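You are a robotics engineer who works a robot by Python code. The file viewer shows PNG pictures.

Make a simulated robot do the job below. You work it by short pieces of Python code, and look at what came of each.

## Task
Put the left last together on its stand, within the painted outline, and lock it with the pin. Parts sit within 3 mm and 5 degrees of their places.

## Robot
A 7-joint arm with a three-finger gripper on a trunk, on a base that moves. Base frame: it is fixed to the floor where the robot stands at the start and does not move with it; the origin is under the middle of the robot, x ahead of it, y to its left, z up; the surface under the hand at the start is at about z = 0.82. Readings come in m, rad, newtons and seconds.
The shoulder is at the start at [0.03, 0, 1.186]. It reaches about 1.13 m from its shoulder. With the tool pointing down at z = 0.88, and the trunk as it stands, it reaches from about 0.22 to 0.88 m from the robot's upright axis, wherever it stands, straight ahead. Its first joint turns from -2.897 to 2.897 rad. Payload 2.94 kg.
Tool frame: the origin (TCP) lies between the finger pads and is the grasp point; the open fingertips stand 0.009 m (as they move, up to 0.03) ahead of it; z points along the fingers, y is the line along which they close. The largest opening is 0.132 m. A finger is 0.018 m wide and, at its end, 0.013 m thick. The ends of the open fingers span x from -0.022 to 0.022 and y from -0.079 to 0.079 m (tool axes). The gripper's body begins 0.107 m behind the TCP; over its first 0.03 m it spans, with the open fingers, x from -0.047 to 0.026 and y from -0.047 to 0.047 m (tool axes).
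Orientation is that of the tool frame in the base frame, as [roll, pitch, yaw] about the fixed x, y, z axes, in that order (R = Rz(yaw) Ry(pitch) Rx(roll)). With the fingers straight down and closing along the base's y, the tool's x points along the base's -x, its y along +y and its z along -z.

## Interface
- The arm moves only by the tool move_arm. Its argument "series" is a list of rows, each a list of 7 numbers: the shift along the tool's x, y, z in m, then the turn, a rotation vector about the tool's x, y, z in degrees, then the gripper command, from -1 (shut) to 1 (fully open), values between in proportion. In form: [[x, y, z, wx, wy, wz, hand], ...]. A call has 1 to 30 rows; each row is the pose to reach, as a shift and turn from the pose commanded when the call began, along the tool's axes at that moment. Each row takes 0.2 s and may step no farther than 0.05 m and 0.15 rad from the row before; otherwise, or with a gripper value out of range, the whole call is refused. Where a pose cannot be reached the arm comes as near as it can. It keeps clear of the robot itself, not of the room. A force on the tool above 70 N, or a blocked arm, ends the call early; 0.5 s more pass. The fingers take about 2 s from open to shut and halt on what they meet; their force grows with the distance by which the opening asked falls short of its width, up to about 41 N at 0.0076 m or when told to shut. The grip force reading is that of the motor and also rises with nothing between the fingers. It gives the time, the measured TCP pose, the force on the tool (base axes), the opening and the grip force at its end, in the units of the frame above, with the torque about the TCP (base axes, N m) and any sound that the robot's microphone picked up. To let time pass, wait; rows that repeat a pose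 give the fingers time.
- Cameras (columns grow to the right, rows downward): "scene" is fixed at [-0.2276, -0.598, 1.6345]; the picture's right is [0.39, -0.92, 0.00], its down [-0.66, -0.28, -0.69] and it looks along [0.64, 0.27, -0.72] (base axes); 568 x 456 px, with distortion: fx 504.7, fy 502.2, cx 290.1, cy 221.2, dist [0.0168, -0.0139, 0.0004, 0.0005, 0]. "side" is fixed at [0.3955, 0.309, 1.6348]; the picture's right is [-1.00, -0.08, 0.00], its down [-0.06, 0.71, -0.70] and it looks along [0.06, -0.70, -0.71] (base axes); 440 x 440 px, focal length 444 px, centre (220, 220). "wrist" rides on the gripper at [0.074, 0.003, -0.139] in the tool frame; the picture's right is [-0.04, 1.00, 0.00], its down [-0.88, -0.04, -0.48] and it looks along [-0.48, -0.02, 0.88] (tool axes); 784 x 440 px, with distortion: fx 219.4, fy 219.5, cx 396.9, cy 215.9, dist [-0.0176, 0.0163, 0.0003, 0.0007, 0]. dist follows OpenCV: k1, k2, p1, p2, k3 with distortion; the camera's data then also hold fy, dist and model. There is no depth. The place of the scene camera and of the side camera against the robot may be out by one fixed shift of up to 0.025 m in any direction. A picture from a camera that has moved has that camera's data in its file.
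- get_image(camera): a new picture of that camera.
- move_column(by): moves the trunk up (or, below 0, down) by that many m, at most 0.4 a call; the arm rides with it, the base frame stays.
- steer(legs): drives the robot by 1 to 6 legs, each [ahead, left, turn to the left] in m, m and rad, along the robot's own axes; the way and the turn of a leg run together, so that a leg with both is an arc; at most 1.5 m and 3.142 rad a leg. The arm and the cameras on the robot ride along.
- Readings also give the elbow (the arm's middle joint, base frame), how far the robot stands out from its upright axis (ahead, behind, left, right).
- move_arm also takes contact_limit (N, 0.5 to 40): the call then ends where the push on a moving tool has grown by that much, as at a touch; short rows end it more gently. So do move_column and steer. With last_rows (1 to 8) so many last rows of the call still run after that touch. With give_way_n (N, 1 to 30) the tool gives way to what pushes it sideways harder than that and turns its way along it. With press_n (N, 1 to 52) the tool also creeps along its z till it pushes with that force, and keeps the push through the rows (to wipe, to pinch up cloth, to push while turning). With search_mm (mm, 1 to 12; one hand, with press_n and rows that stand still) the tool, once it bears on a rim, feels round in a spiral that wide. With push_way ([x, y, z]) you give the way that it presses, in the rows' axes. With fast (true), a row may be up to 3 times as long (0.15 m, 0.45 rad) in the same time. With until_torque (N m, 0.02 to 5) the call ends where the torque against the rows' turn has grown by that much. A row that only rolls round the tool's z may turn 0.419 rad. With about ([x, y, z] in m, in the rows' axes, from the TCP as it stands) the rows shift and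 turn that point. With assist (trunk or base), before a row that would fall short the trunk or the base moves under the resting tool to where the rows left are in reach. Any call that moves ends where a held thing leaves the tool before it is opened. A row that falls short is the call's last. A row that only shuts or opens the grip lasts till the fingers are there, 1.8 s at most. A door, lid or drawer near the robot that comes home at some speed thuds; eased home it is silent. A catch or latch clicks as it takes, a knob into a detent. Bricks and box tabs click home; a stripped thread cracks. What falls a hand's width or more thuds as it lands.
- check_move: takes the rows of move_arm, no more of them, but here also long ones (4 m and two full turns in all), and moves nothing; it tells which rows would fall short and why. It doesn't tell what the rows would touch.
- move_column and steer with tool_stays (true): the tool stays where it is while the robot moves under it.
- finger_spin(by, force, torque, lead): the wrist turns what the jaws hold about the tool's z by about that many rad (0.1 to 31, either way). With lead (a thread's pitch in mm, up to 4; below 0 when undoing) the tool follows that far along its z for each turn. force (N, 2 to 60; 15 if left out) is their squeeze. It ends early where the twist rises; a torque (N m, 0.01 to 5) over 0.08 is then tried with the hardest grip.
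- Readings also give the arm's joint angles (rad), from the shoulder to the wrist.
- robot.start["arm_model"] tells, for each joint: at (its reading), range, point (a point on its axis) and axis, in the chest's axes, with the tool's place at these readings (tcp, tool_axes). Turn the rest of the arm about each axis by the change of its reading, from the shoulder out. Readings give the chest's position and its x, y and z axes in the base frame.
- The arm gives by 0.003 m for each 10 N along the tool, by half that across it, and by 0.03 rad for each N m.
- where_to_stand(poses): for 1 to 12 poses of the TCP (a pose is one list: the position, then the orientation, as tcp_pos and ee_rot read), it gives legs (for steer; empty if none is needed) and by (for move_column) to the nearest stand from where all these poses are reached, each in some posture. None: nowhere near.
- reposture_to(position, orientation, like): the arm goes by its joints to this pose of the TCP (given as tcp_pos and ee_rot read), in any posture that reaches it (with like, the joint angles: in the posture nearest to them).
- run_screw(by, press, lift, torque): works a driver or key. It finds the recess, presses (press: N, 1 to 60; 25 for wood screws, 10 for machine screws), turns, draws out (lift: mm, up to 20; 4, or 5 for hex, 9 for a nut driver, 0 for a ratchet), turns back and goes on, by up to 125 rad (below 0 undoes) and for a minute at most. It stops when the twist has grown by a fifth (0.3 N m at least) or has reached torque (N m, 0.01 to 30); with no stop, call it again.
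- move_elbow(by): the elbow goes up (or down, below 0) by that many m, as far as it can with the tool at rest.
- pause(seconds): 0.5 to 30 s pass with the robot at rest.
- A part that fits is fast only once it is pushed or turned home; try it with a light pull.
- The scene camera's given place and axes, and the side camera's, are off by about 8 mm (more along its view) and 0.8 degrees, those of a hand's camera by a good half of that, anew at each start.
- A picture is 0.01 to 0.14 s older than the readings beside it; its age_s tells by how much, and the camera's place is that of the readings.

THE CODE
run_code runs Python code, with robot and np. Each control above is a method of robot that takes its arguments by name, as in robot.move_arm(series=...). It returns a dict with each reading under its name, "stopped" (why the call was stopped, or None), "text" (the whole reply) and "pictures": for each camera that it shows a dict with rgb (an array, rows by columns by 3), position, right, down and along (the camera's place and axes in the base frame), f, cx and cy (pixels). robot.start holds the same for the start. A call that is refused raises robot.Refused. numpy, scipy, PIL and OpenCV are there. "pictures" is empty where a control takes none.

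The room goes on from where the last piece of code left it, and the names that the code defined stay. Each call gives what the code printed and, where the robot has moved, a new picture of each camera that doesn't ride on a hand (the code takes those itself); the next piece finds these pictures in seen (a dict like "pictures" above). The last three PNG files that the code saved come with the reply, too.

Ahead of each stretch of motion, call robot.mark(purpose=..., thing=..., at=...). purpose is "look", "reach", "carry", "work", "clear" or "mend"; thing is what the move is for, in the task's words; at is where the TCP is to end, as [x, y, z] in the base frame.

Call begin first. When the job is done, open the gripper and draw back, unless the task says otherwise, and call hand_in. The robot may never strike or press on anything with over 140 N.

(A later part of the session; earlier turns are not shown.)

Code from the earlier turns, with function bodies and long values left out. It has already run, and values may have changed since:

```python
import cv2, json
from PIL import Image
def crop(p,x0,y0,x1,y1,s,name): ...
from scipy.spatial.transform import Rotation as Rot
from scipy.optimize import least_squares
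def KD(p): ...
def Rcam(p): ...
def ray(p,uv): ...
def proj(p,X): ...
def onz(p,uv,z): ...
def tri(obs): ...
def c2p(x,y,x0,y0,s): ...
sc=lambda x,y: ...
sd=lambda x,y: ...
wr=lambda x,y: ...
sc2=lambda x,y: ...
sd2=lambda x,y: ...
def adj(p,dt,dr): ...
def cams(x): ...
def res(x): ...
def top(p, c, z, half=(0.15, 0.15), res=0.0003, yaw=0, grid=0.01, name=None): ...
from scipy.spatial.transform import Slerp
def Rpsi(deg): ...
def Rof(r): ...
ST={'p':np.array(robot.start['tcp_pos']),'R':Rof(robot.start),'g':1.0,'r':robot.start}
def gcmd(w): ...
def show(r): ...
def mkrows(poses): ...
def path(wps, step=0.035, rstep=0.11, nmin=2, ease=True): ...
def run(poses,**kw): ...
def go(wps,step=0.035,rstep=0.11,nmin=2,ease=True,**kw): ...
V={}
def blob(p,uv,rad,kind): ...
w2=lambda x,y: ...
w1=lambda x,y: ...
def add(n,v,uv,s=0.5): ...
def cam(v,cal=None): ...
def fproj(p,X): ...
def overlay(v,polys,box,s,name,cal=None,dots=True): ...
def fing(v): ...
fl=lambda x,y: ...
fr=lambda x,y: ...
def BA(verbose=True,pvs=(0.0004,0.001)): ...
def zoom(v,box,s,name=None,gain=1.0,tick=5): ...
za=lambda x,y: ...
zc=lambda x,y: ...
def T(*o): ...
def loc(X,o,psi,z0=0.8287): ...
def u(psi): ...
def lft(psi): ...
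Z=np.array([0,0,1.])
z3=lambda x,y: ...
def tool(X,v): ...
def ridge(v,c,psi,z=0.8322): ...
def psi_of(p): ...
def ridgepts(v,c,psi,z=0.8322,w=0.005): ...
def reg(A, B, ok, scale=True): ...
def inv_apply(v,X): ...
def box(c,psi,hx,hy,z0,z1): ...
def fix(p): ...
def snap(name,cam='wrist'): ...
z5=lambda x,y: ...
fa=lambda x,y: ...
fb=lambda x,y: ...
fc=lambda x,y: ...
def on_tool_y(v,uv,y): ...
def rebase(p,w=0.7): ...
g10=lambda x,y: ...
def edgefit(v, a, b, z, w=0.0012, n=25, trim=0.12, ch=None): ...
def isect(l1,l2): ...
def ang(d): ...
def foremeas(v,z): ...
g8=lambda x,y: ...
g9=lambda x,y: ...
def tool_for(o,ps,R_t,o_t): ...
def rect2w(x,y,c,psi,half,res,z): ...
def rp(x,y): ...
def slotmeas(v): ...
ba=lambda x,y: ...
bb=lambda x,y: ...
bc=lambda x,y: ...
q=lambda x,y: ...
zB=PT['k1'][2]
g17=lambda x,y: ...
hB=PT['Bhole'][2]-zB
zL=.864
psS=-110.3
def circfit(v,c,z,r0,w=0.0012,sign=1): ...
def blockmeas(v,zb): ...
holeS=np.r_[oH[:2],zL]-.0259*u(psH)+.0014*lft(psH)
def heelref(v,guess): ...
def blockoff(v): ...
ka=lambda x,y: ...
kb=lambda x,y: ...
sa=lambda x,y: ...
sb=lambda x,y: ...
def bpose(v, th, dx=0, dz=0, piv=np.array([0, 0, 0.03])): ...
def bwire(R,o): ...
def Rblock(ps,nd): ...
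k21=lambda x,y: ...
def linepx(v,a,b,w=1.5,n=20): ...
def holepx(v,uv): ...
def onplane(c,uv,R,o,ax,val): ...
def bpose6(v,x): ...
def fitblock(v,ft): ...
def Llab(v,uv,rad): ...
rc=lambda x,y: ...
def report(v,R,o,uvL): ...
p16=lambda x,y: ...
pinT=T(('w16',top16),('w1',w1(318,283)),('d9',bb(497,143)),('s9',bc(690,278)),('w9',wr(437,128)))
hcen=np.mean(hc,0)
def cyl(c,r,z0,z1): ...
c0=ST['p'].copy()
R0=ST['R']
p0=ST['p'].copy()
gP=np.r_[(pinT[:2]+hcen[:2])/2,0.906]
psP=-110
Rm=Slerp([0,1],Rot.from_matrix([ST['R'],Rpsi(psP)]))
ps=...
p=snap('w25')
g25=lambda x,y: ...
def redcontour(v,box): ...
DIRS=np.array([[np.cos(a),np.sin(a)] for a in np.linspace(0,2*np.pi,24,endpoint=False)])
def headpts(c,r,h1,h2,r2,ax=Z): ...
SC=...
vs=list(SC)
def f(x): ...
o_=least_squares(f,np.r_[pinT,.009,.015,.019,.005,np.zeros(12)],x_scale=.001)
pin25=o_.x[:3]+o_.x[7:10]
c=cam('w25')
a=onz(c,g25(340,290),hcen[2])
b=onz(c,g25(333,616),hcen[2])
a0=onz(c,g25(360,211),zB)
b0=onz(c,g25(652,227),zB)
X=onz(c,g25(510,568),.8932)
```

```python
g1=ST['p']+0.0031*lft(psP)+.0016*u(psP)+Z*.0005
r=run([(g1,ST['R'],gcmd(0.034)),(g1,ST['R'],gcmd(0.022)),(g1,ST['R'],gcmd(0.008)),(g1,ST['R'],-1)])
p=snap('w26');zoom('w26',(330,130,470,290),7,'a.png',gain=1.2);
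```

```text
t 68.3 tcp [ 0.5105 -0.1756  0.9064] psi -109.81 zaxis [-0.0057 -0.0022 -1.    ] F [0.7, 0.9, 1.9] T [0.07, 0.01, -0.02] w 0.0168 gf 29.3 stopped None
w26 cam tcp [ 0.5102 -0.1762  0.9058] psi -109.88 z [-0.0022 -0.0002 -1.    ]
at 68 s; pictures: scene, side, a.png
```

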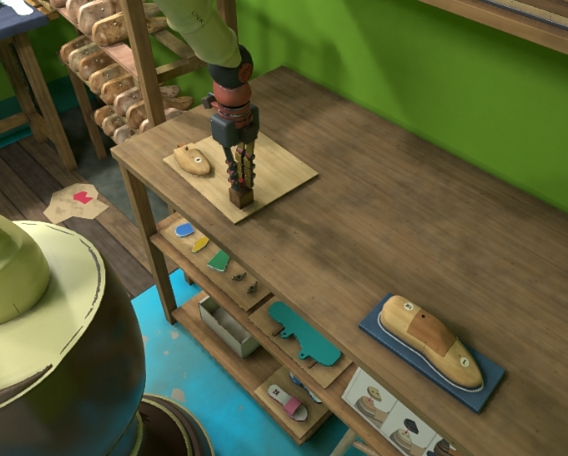

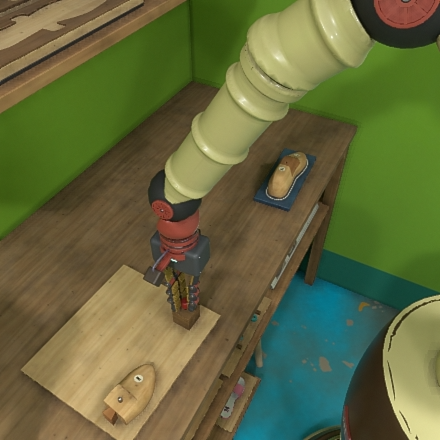

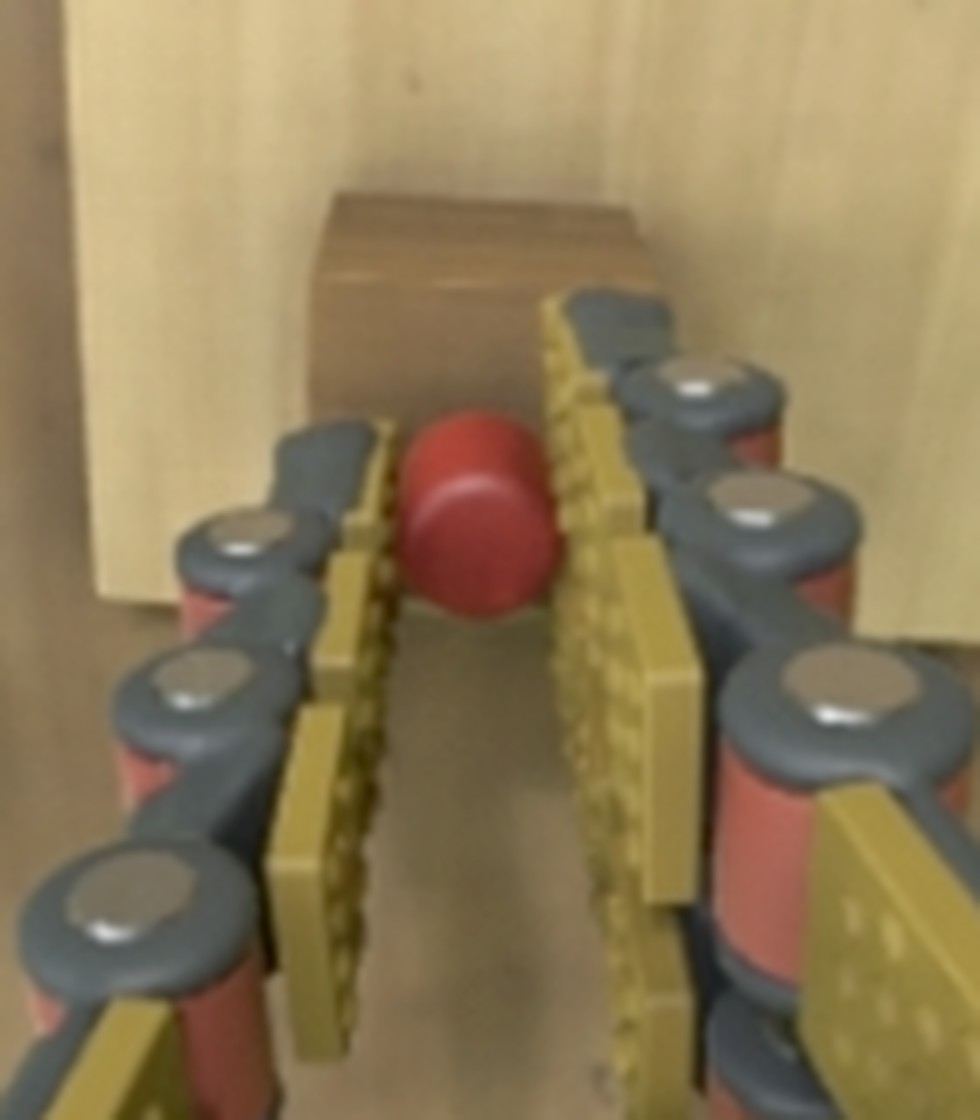

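```python
holeTop=np.mean([circfit(v,onz(cam(v),k21(317,600),zL+hB),zL+hB,.0034)[0] for v in('w23','w24')],0);print(holeTop)
robot.mark(purpose='carry',thing='pin',at=[holeTop[0],holeTop[1],holeTop[2]+.031])
p0=ST['p'].copy();R0=ST['R']
r=run([(p0+Z*h,R0,-1) for h in(.005,.015,.028,.042,.055,.062)])
p=snap('w27');zoom('w27',(350,110,450,240),8,'a.png',gain=1.2)
V['s27']=robot.get_image(camera='scene')['pictures']['scene'];V['d27']=robot.get_image(camera='side')['pictures']['side']
Image.fromarray(np.hstack([zoom('s27',(215,145,265,210),12,gain=1.2),zoom('d27',(160,268,210,333),12,gain=1.2)])).save('b.png')
```

```text
[ 0.3098 -0.6265  0.898 ]
t 70.0 tcp [ 0.5108 -0.1785  0.9675] psi -109.93 zaxis [-0.0035 -0.0019 -1.    ] F [0.1, 0.2, 0.4] T [0.04, 0.03, -0.01] w 0.0168 gf 28.8 stopped None
w27 cam tcp [ 0.5117 -0.1787  0.9668] psi -109.84 z [-0.0038 -0.0014 -1.    ]
at 70 s; pictures: scene, side, a.png, b.png
```

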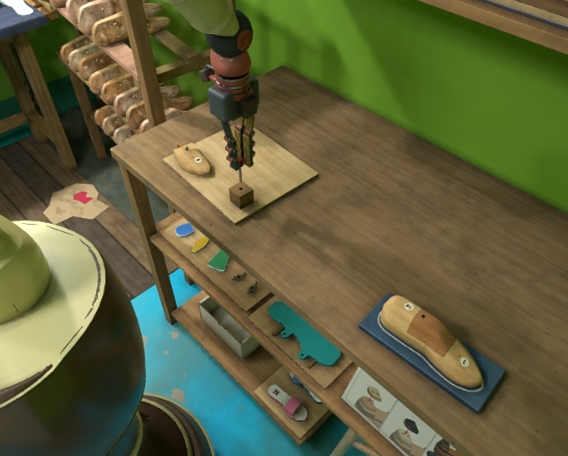

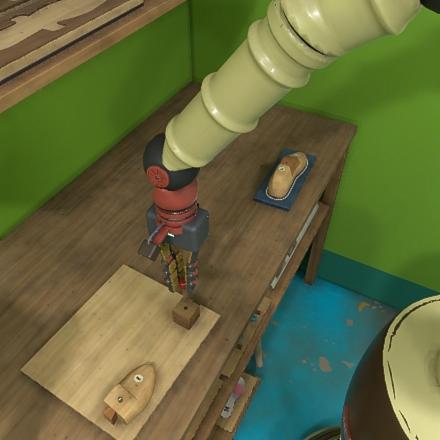

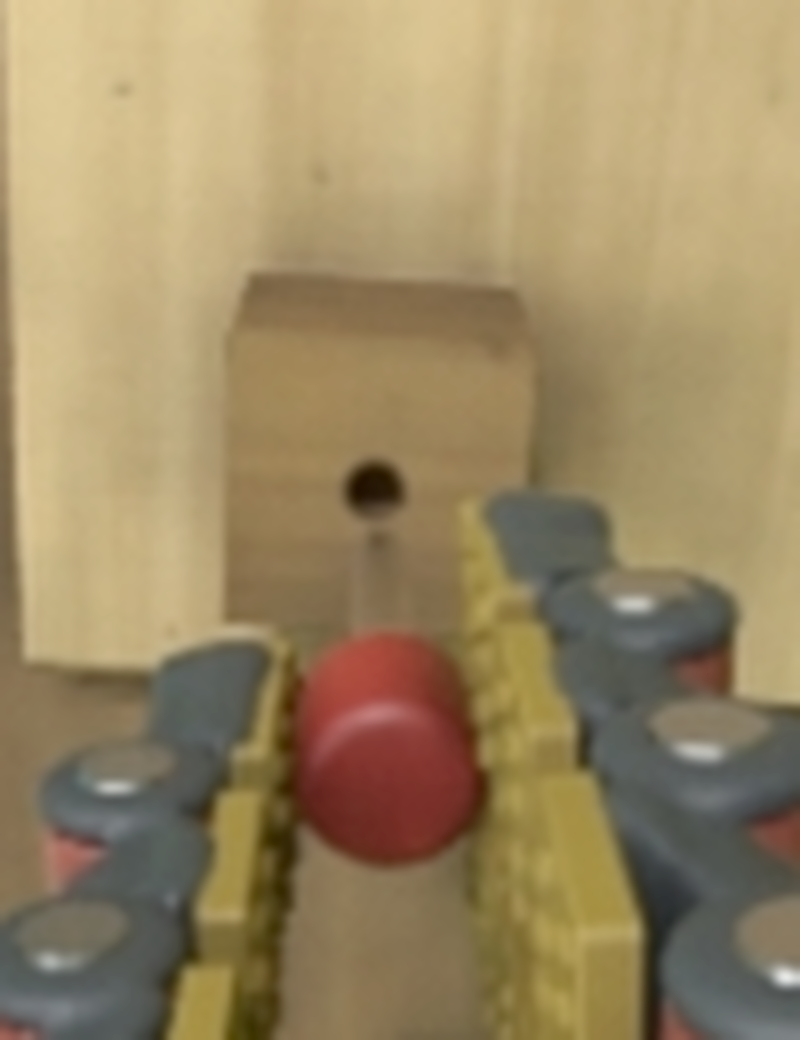

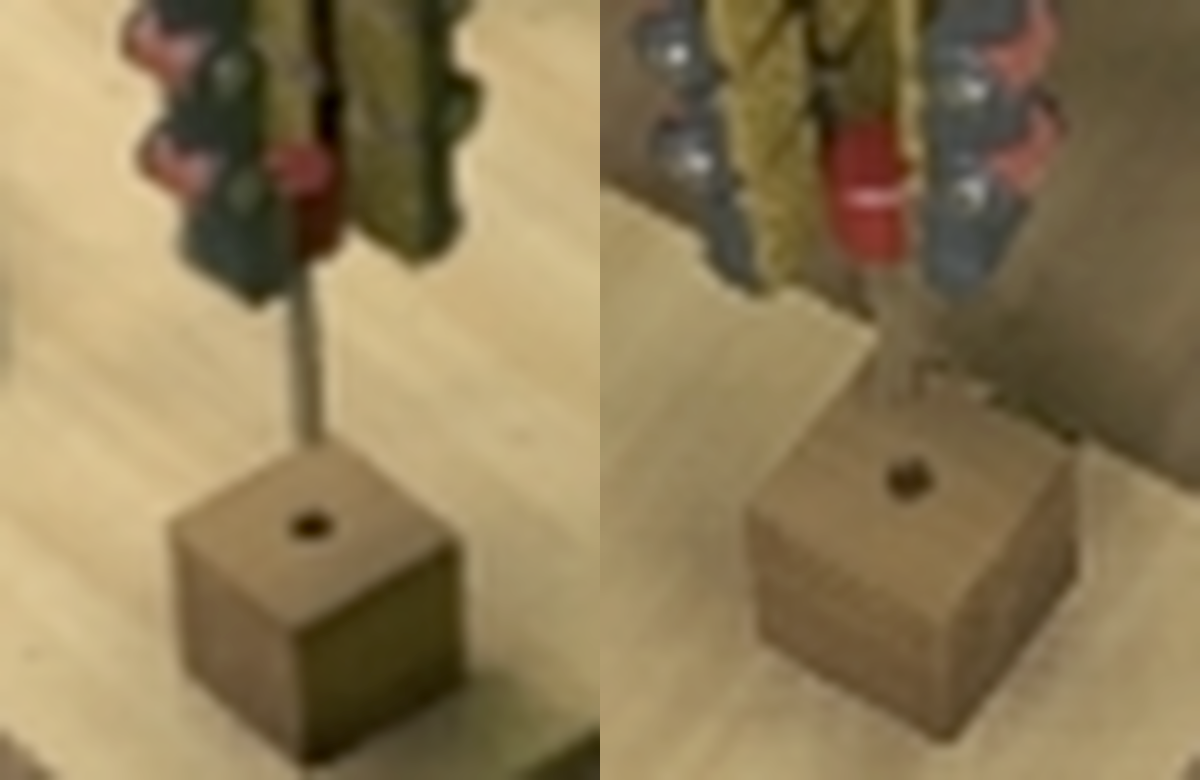

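```python
g27=lambda x,y:c2p(x,y,350,110,8)
def on_tool(v,uv,ax,val):
    c=cam(v);p=V[v];o=(c['position']-p['tcp'])@p['Rt'];d=ray(c,uv)@p['Rt'];return (o+d*(val-o[ax])/d[ax])*1000
for z in(.070,.075,.080): print(on_tool('w27',g27(377,535),2,z))
print('head',on_tool('w27',g27(389,783),2,.0132))
hh_=circfit('w27',onz(cam('w27'),g27(374,490),hcen[2]),hcen[2],.0034);print(hh_,tool(hh_[0],'w27'))
pT=holeTop+Z*(.078+.008)
p0=ST['p'].copy();R0=ST['R'];rebase(V['w27'],.5);p0=ST['p'].copy()
ps=path([(p0+Z*.03+[-.012,-.03,0],Rpsi(psP),-1),(pT+Z*.03+[.013,.03,0],Rpsi(psP),-1),(pT+Z*.012,Rpsi(psP),-1),(pT,Rpsi(psP),-1)],step=.032)
print(len(ps));r=run(ps)
p=snap('w28');zoom('w28',(360,125,435,225),11,'a.png',gain=1.2)
V['s28']=robot.get_image(camera='scene')['pictures']['scene'];V['d28']=robot.get_image(camera='side')['pictures']['side']
Image.fromarray(np.hstack([zoom('s28',(400,270,455,335),12,gain=1.2),zoom('d28',(260,120,315,185),12,gain=1.2)])).save('b.png')
```

```text
[ 5.6386 -0.1266 70.    ]
[ 4.0135 -0.1658 75.    ]
[ 2.3883 -0.205  80.    ]
head [ 1.0598  0.3118 13.2   ]
(array([ 0.5116, -0.1768,  0.8665]), np.float64(0.0038470126356072456)) [  1.9402  -0.4839 100.333 ]
19
t 74.2 tcp [ 0.3105 -0.6235  0.9864] psi -109.93 zaxis [-0.0035 -0.0019 -1.    ] F [-0.5, -0.1, 0.2] T [0.03, -0.02, -0.02] w 0.0168 gf 29.6 stopped None
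w28 cam tcp [ 0.3102 -0.6238  0.986 ] psi -109.82 z [-0.0032 -0.0031 -1.    ]
at 74 s; pictures: scene, side, a.png, b.png
```

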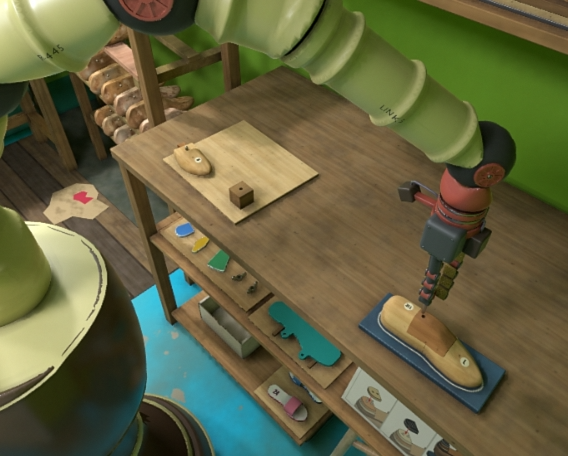

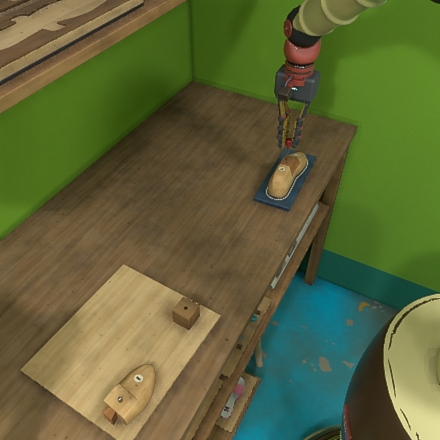

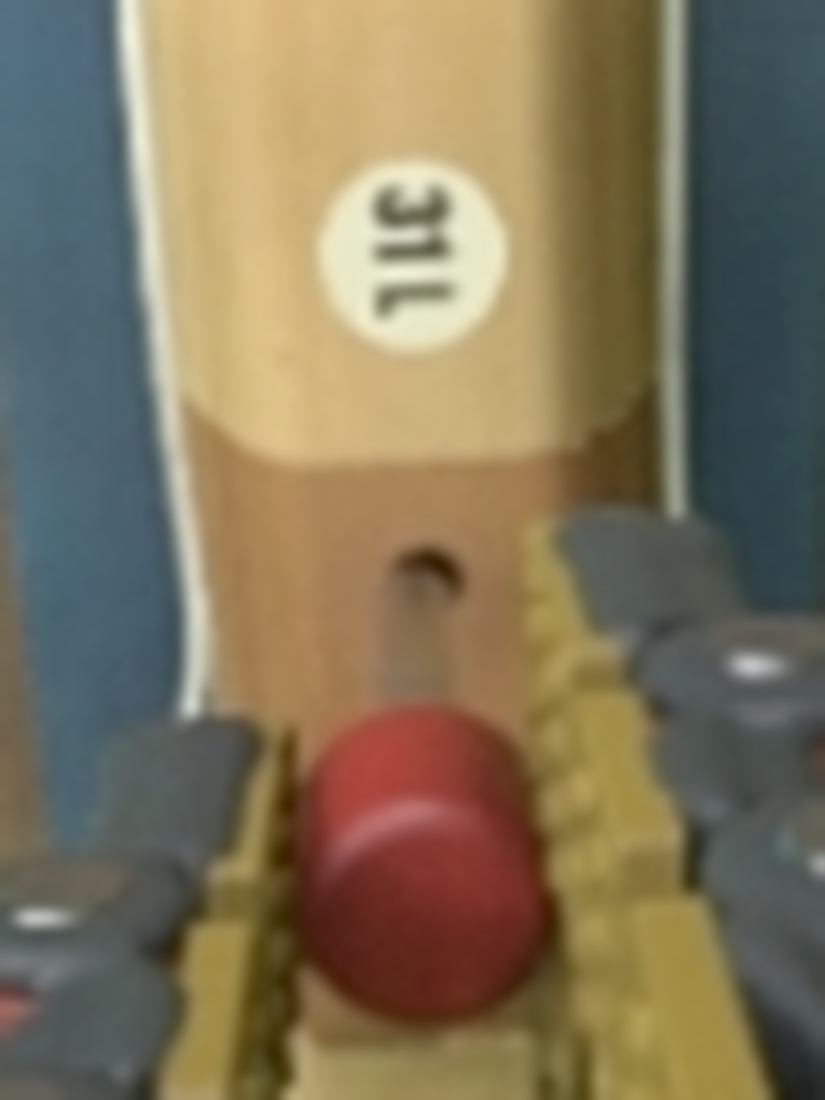

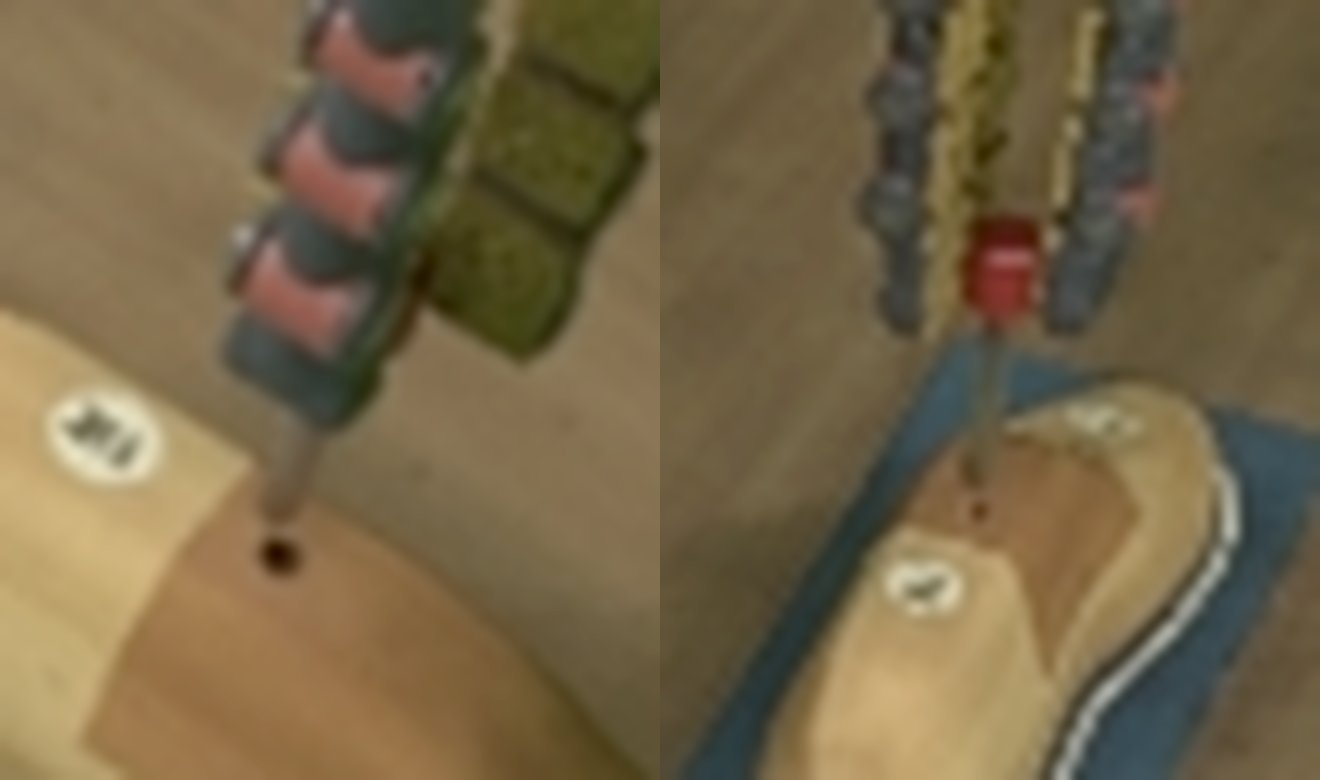

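```python
g28=lambda x,y:c2p(x,y,360,125,11);s28=lambda x,y:c2p(x,y,400,270,12);d28=lambda x,y:c2p(x-660,y,260,120,12)
lab,rr,e=heelref('w28',holeS-.031*u(psS));print(rr)
lab24=heelref('w24',holeS-.031*u(psS))[0];h24=circfit('w24',onz(cam('w24'),k21(317,600),zL+hB),zL+hB,.0034)[0]
h28=lab+(h24-lab24);print(loc(h24,lab24,-109.9,zL),'pred px',(fproj(cam('w28'),h28)[0]-[360,125]+.5)*11-.5,'hole in tool',tool(h28,'w28'))
def shifted(v,uv,X):
    c=dict(cam(v));d=ray(c,uv);e=X-c['position'];c['position']=c['position']+e-d*(e@d);return c
cs_=shifted('s28',blob(V['s28'],s28(279,555),3,'dark'),h28);cd_=shifted('d28',d28(979,512),h28)
X,e=tri([(cam('w28'),g28(418,585)),(cs_,s28(281,511)),(cd_,d28(974,478))]);print(e,tool(X,'w28'),loc(X,h28,psP,h28[2]))
X,e=tri([(cam('w28'),g28(418,585)),(cs_,s28(281,511))]);print(e,tool(X,'w28'),loc(X,h28,psP,h28[2]))
p=V['w28']
def pinwire(p,tip,top_=np.array([.001,.0003,.0132])):
    ax=tip-top_;ax/=np.linalg.norm(ax);e1=np.cross(ax,[0,1,0]);e1/=np.linalg.norm(e1);e2=np.cross(ax,e1);A=np.linspace(0,6.284,25)[:,None];ring=np.cos(A)*e1+np.sin(A)*e2
    return [p['tcp']+q@p['Rt'].T for q in(tip+ring*.002,tip-ax*.003+ring*.003,top_+ring*.0085,np.array([top_,tip]))]
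Wn=pinwire(p,np.array([.0015,0,.078]))+cyl(h28,.0034,h28[2],h28[2])
overlay('w28',Wn,(380,160,415,225),16,'a.png')
Image.fromarray(np.hstack([overlay(cs_,Wn,(410,290,440,325),20,None),overlay(cd_,Wn,(272,134,302,169),20,None)])).save('b.png')
```

```text
0.00803168877504035
[29.8999  0.0133 34.0344] pred px [426.8221 584.0686] hole in tool [-1.5635  1.3695 87.9726]
[array([1.1, 0.7]), array([-0.2, -0.4]), array([0.4, 0.3])] [ 0.8874  1.6039 78.0614] [-2.491   0.2461  9.9009]
[array([0.5, 0.6]), array([-0.4,  0. ])] [ 0.8562  1.0017 78.705 ] [-2.4554 -0.3573  9.2586]
at 74 s; pictures: a.png, b.png
```

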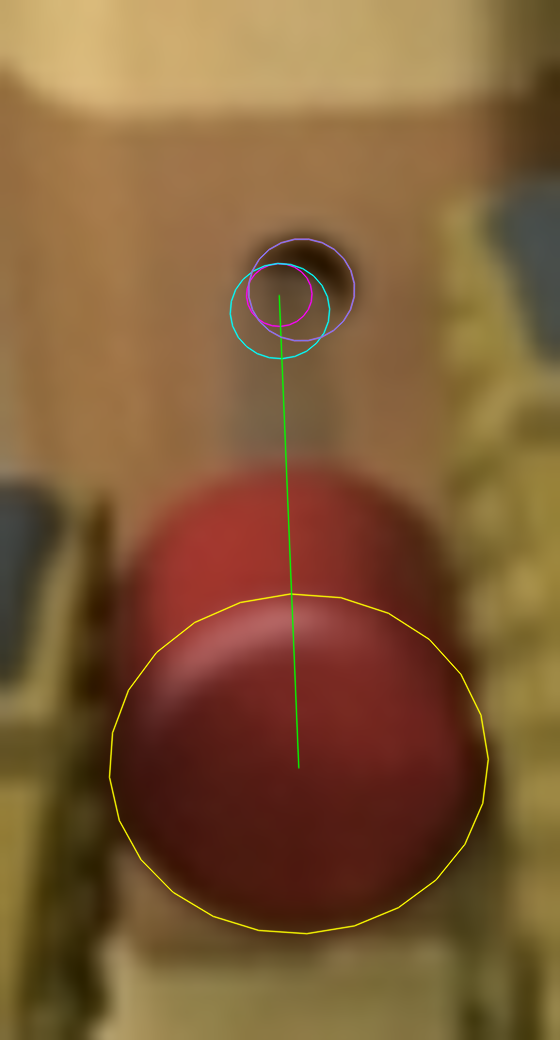

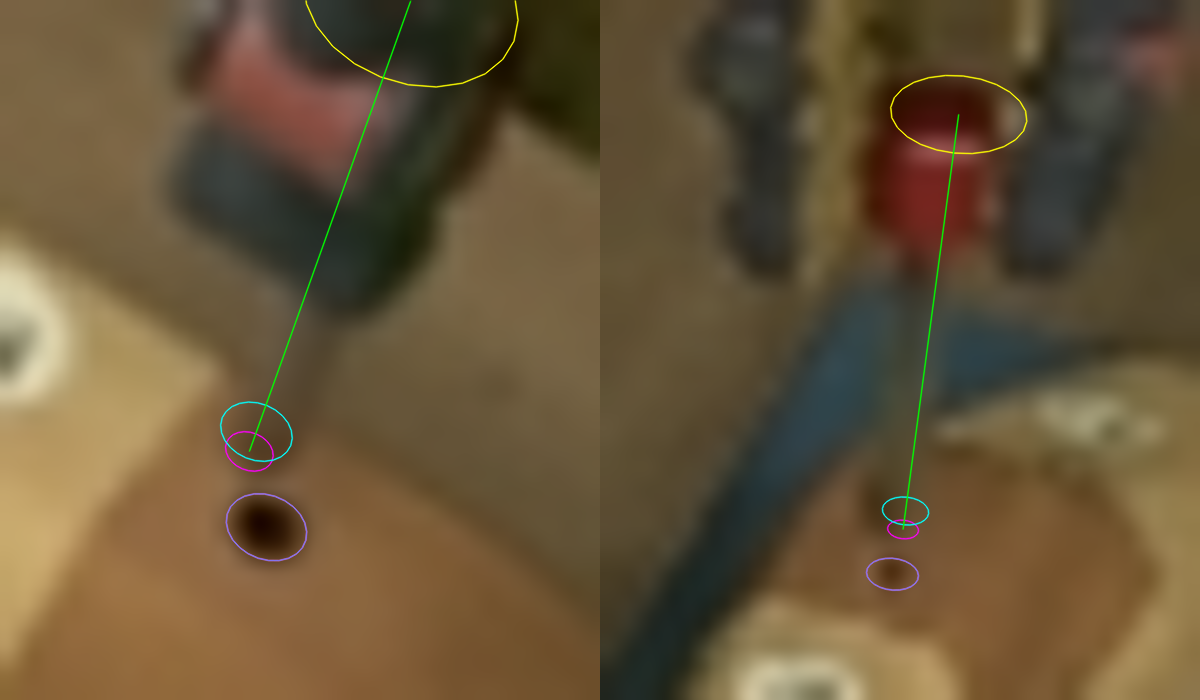

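```python
c0=ST['p']+.0026*u(psP)+.0010*lft(psP);R0=ST['R']
r=run([(c0-Z*.003,R0,-1),(c0-Z*.007,R0,-1)])
tipT=np.array([.0013,.0003,.0785])
def pinoff(v):
    lab,rr,e=heelref(v,holeS-.031*u(psS));h=lab+(h24-lab24);p=V[v];tip=p['tcp']+p['Rt']@tipT
    print('r',rr,'tip rel hole',loc(tip,h,psP,h[2]),'axis',p['Rt'][:,2]);return h,tip
p=snap('w29');h29,tip=pinoff('w29')
V['s29']=robot.get_image(camera='scene')['pictures']['scene']
a=overlay('w29',pinwire(p,tipT)[:2]+cyl(h29,.0034,h29[2],h29[2]),(380,160,415,205),16,None)
Image.fromarray(np.hstack([a,zoom('w29',(380,160,415,205),16,gain=1.2)])).save('a.png');zoom('s29',(405,290,445,330),20,'b.png',gain=1.2);
```

```text
t 75.6 tcp [ 0.3118 -0.6285  0.9777] psi -109.93 zaxis [-0.0035 -0.0019 -1.    ] F [0.3, 0.5, -0.2] T [0.0, 0.04, 0.0] w 0.0168 gf 29.3 stopped None
w29 cam tcp [ 0.3109 -0.6286  0.976 ] psi -109.77 z [-0.0029 -0.0018 -1.    ]
r 0.007958857906278588 tip rel hole [ 0.5773  1.126  -0.5304] axis [-0.0029 -0.0018 -1.    ]
at 76 s; pictures: scene, side, a.png, b.png
```

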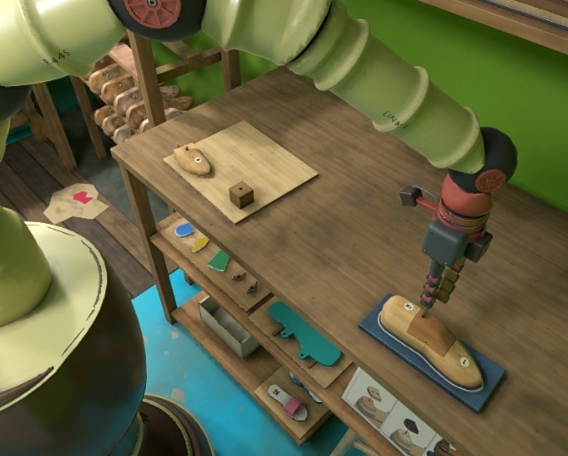

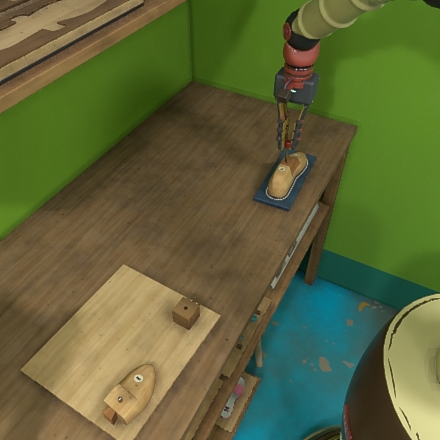

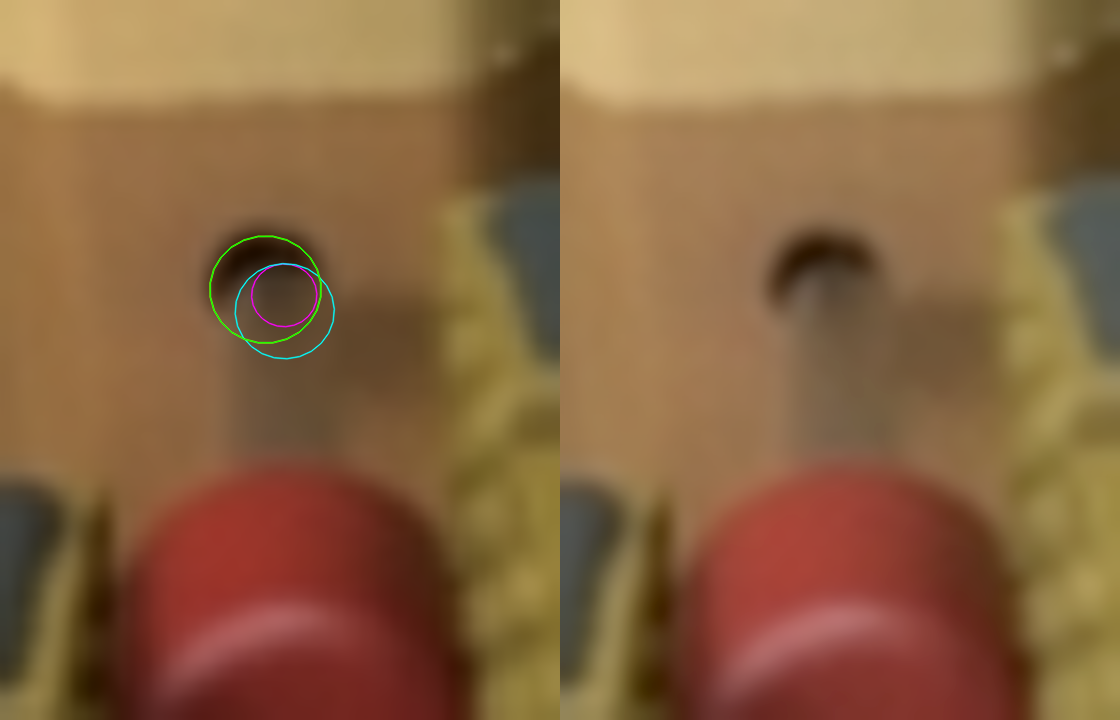

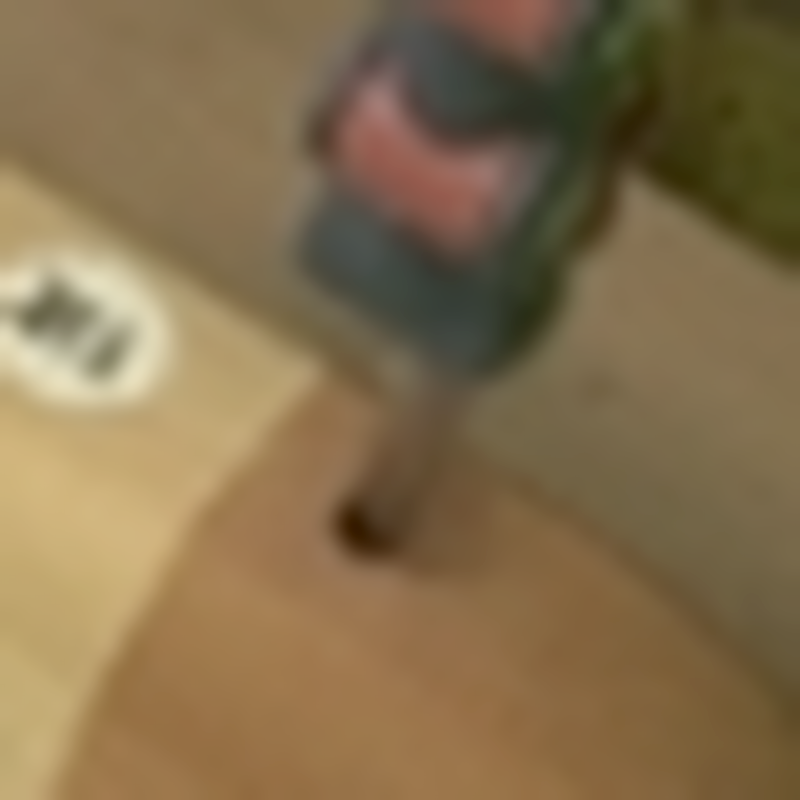

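```python
robot.mark(purpose='work',thing='pin',at=[holeTop[0],holeTop[1],holeTop[2]+.031])
c0=ST['p']-.0003*u(psP)-.0011*lft(psP);R0=ST['R']
r=run([(c0-Z*d,R0,-1) for d in(.0003,.002,.004,.007,.011,.015,.020)],contact_limit=4)
p=snap('w30');h30,tip=pinoff('w30')
V['s30']=robot.get_image(camera='scene')['pictures']['scene']
a=overlay('w30',pinwire(p,tipT)[3:]+cyl(h30,.0034,h30[2],h30[2]),(375,160,420,225),12,None)
Image.fromarray(np.hstack([a,zoom('w30',(375,160,420,225),12,gain=1.2)])).save('a.png');zoom('s30',(405,290,445,330),20,'b.png',gain=1.2);
```

```text
t 77.7 tcp [ 0.3099 -0.6256  0.9576] psi -109.93 zaxis [-0.0022 -0.0013 -1.    ] F [0.2, 0.5, 0.2] T [0.0, -0.03, 0.01] w 0.0168 gf 28.9 stopped None
w30 cam tcp [ 0.3103 -0.6273  0.9585] psi -109.79 z [-0.0003 -0.0005 -1.    ]
r 0.008031805470302694 tip rel hole [ -1.091   -0.3601 -17.992 ] axis [-0.0003 -0.0005 -1.    ]
at 78 s; pictures: scene, side, a.png, b.png
```

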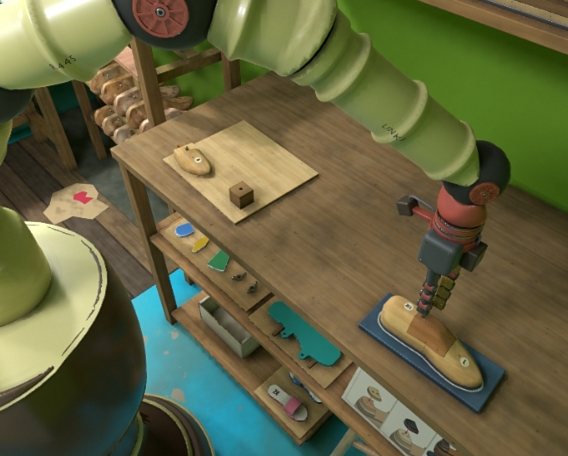

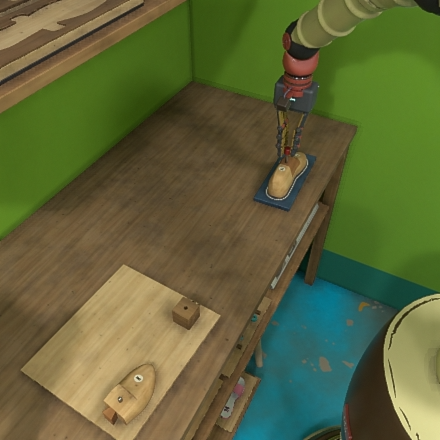

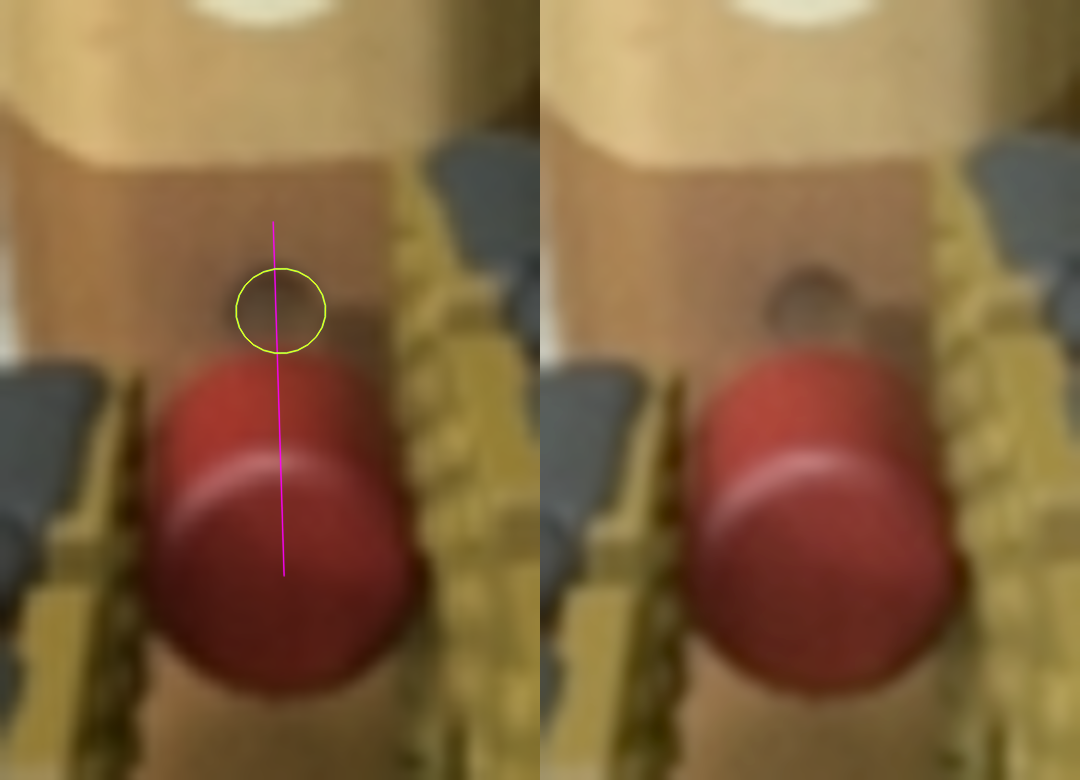

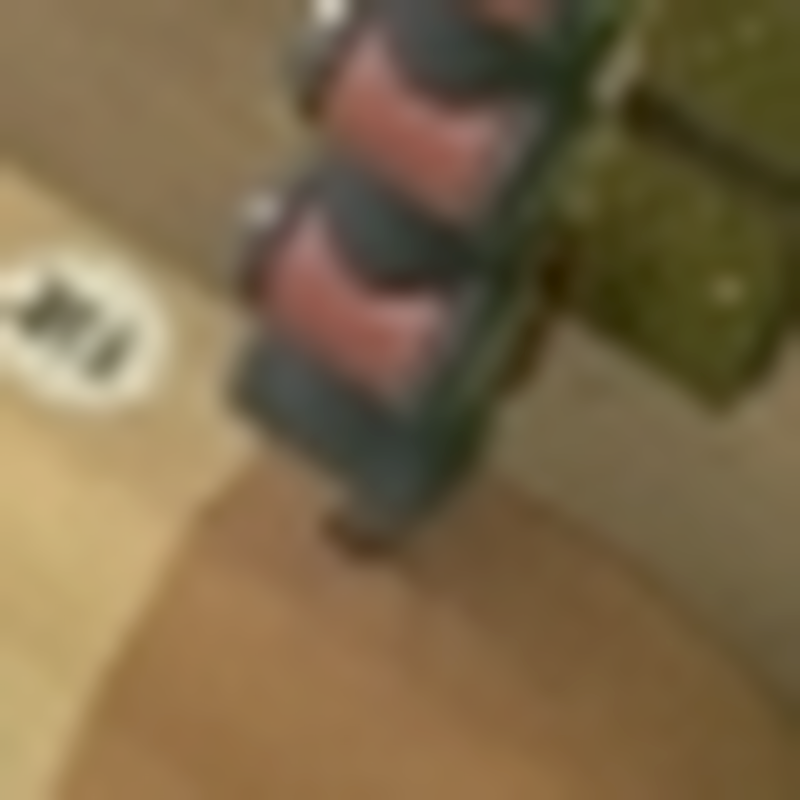

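```python
c0=ST['p']+.0004*u(psP)+.0001*lft(psP);R0=ST['R']
r=run([(c0-Z*d,R0,-1) for d in(.004,.009,.013,.016,.019,.022,.025,.028,.031,.033)],contact_limit=8)
p=snap('w31');h31,tip=pinoff('w31')
V['s31']=robot.get_image(camera='scene')['pictures']['scene'];V['d31']=robot.get_image(camera='side')['pictures']['side']
zoom('w31',(360,125,435,235),9,'a.png',gain=1.2)
Image.fromarray(np.hstack([zoom('s31',(400,280,455,345),12,gain=1.2),zoom('d31',(260,130,315,195),12,gain=1.2)])).save('b.png')
```

```text
time_s: 79.1
tcp_pos: [0.311, -0.6269, 0.9498]
ee_rot: [-3.137, 0.003, 1.223]
contact_force: [-1.5, -0.5, -0.1]
ft_torque: [-0.04, 0.07, 0.0]
width: 0.0168
grip_force: 29.3
joint angles: [1.15, 0.59, 0.433, 1.239, -0.007, 0.874, 0.773]
elbow: [0.1697, -0.3084, 1.4552]
joints allow a turn about the tool's z of: [2.094, -3.665]
trunk travel left (down, up): [-0.25, 0.29]
robot x, y, heading: [-0.0028, -0.0007, 0.004]
stands out: [0.371, 0.27, 0.27, 0.691]
chest position: [0.0028, -0.0059, 1.1854]
chest axes: [[1.0, 0.0, -0.0027], [0.0001, 1.0, 0.0042], [0.0027, -0.0042, 1.0]]
stopped in row 5: the force on the tool changed by as much as was asked; the commanded pose now lies on the row's line, as far along as the tool got
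t 79.1 tcp [ 0.311  -0.6269  0.9498] psi -109.93 zaxis [-0.0053 -0.0013 -1.    ] F [-1.5, -0.5, -0.1] T [-0.04, 0.07, 0.0] w 0.0168 gf 29.3 stopped stopped in row 5: the force on the tool changed by as much as was asked; the commanded pose now lies on the row's line, as far along as the tool got
w31 cam tcp [ 0.3097 -0.6278  0.9483] psi -109.84 z [-0.005  -0.0036 -1.    ]
r 0.008031236884586282 tip rel hole [  0.3253   0.1458 -28.247 ] axis [-0.005  -0.0036 -1.    ]
at 79 s; pictures: scene, side, a.png, b.png
```

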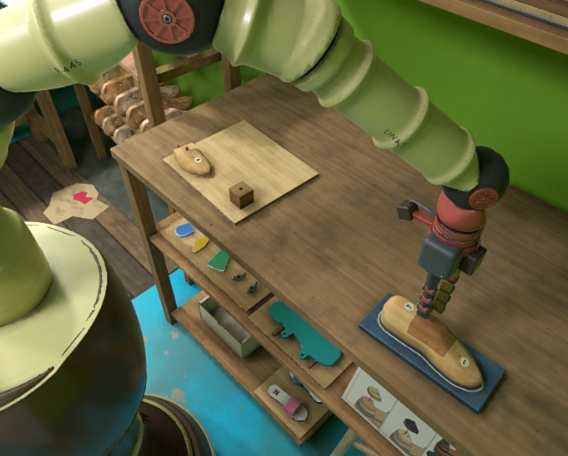

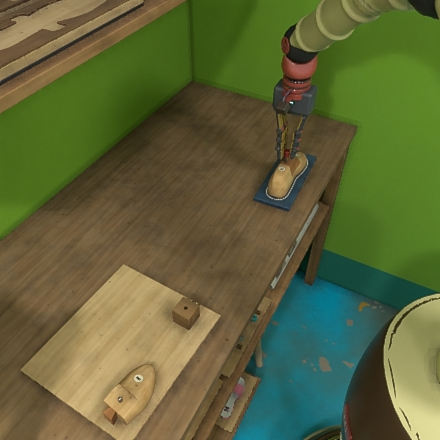

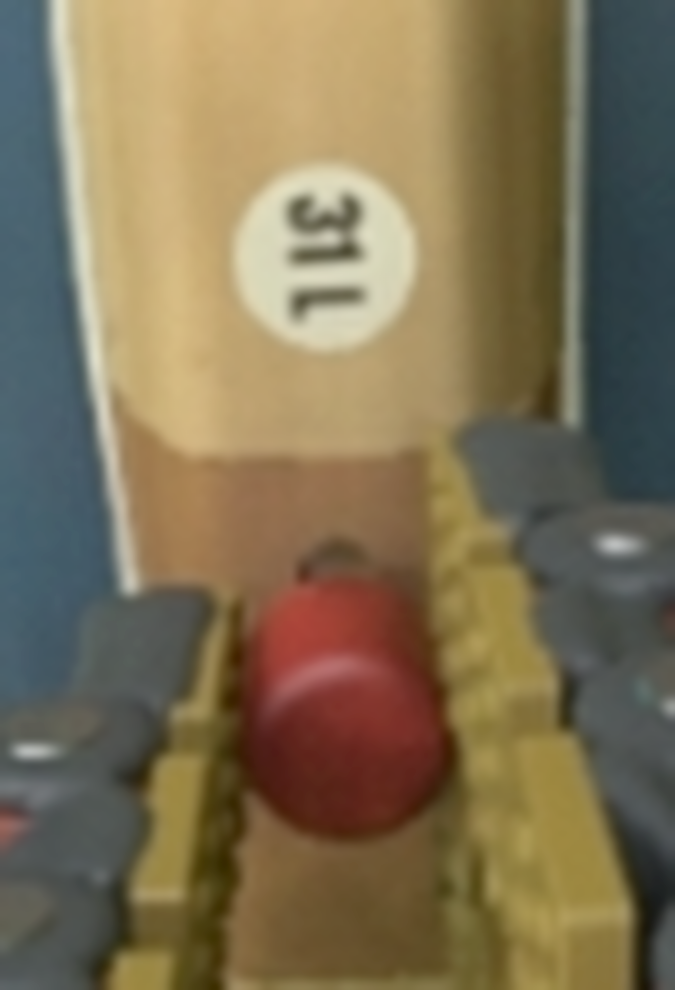

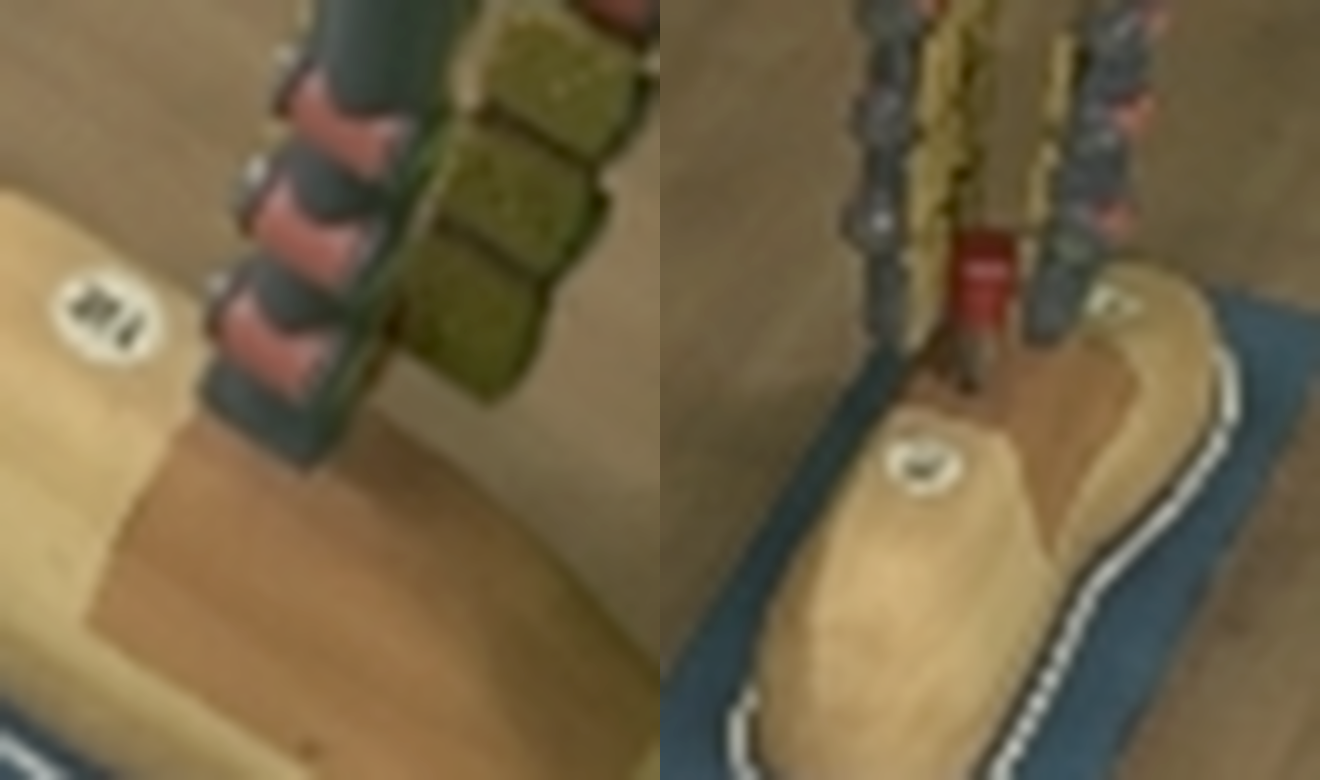

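```python
r=run([(ST['p'],ST['R'],-1)]*8,press_n=15,give_way_n=2)
p=snap('w32');h32,tip=pinoff('w32')
V['s32']=robot.get_image(camera='scene')['pictures']['scene'];V['d32']=robot.get_image(camera='side')['pictures']['side']
zoom('w32',(360,125,435,235),9,'a.png',gain=1.2)
Image.fromarray(np.hstack([zoom('s32',(400,280,455,345),12,gain=1.2),zoom('d32',(260,130,315,195),12,gain=1.2)])).save('b.png')
```

```text
time_s: 81.1
tcp_pos: [0.3111, -0.6269, 0.9387]
ee_rot: [-3.14, 0.003, 1.223]
contact_force: [-0.9, 1.6, 10.2]
mean force: [-0.96, 0.99, 9.36]
ft_torque: [0.13, 0.06, 0.03]
width: 0.0168
grip_force: 29.0
joint angles: [1.15, 0.606, 0.436, 1.23, -0.003, 0.864, 0.77]
elbow: [0.1714, -0.3123, 1.45]
joints allow a turn about the tool's z of: [2.094, -3.665]
trunk travel left (down, up): [-0.25, 0.29]
robot x, y, heading: [-0.0028, -0.0007, 0.004]
stands out: [0.37, 0.27, 0.27, 0.691]
chest position: [0.0037, -0.003, 1.1851]
chest axes: [[1.0, 0.0, -0.0021], [0.0, 1.0, 0.0028], [0.0021, -0.0028, 1.0]]
t 81.1 tcp [ 0.3111 -0.6269  0.9387] psi -109.93 zaxis [-0.0025 -0.0023 -1.    ] F [-0.9, 1.6, 10.2] T [0.13, 0.06, 0.03] w 0.0168 gf 29.0 stopped None
w32 cam tcp [ 0.3104 -0.629   0.9404] psi -109.85 z [-0.0033 -0.0012 -1.    ]
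r 0.008096427969101644 tip rel hole [  0.0555   0.1583 -36.1634] axis [-0.0033 -0.0012 -1.    ]
at 81 s; pictures: scene, side, a.png, b.png
```

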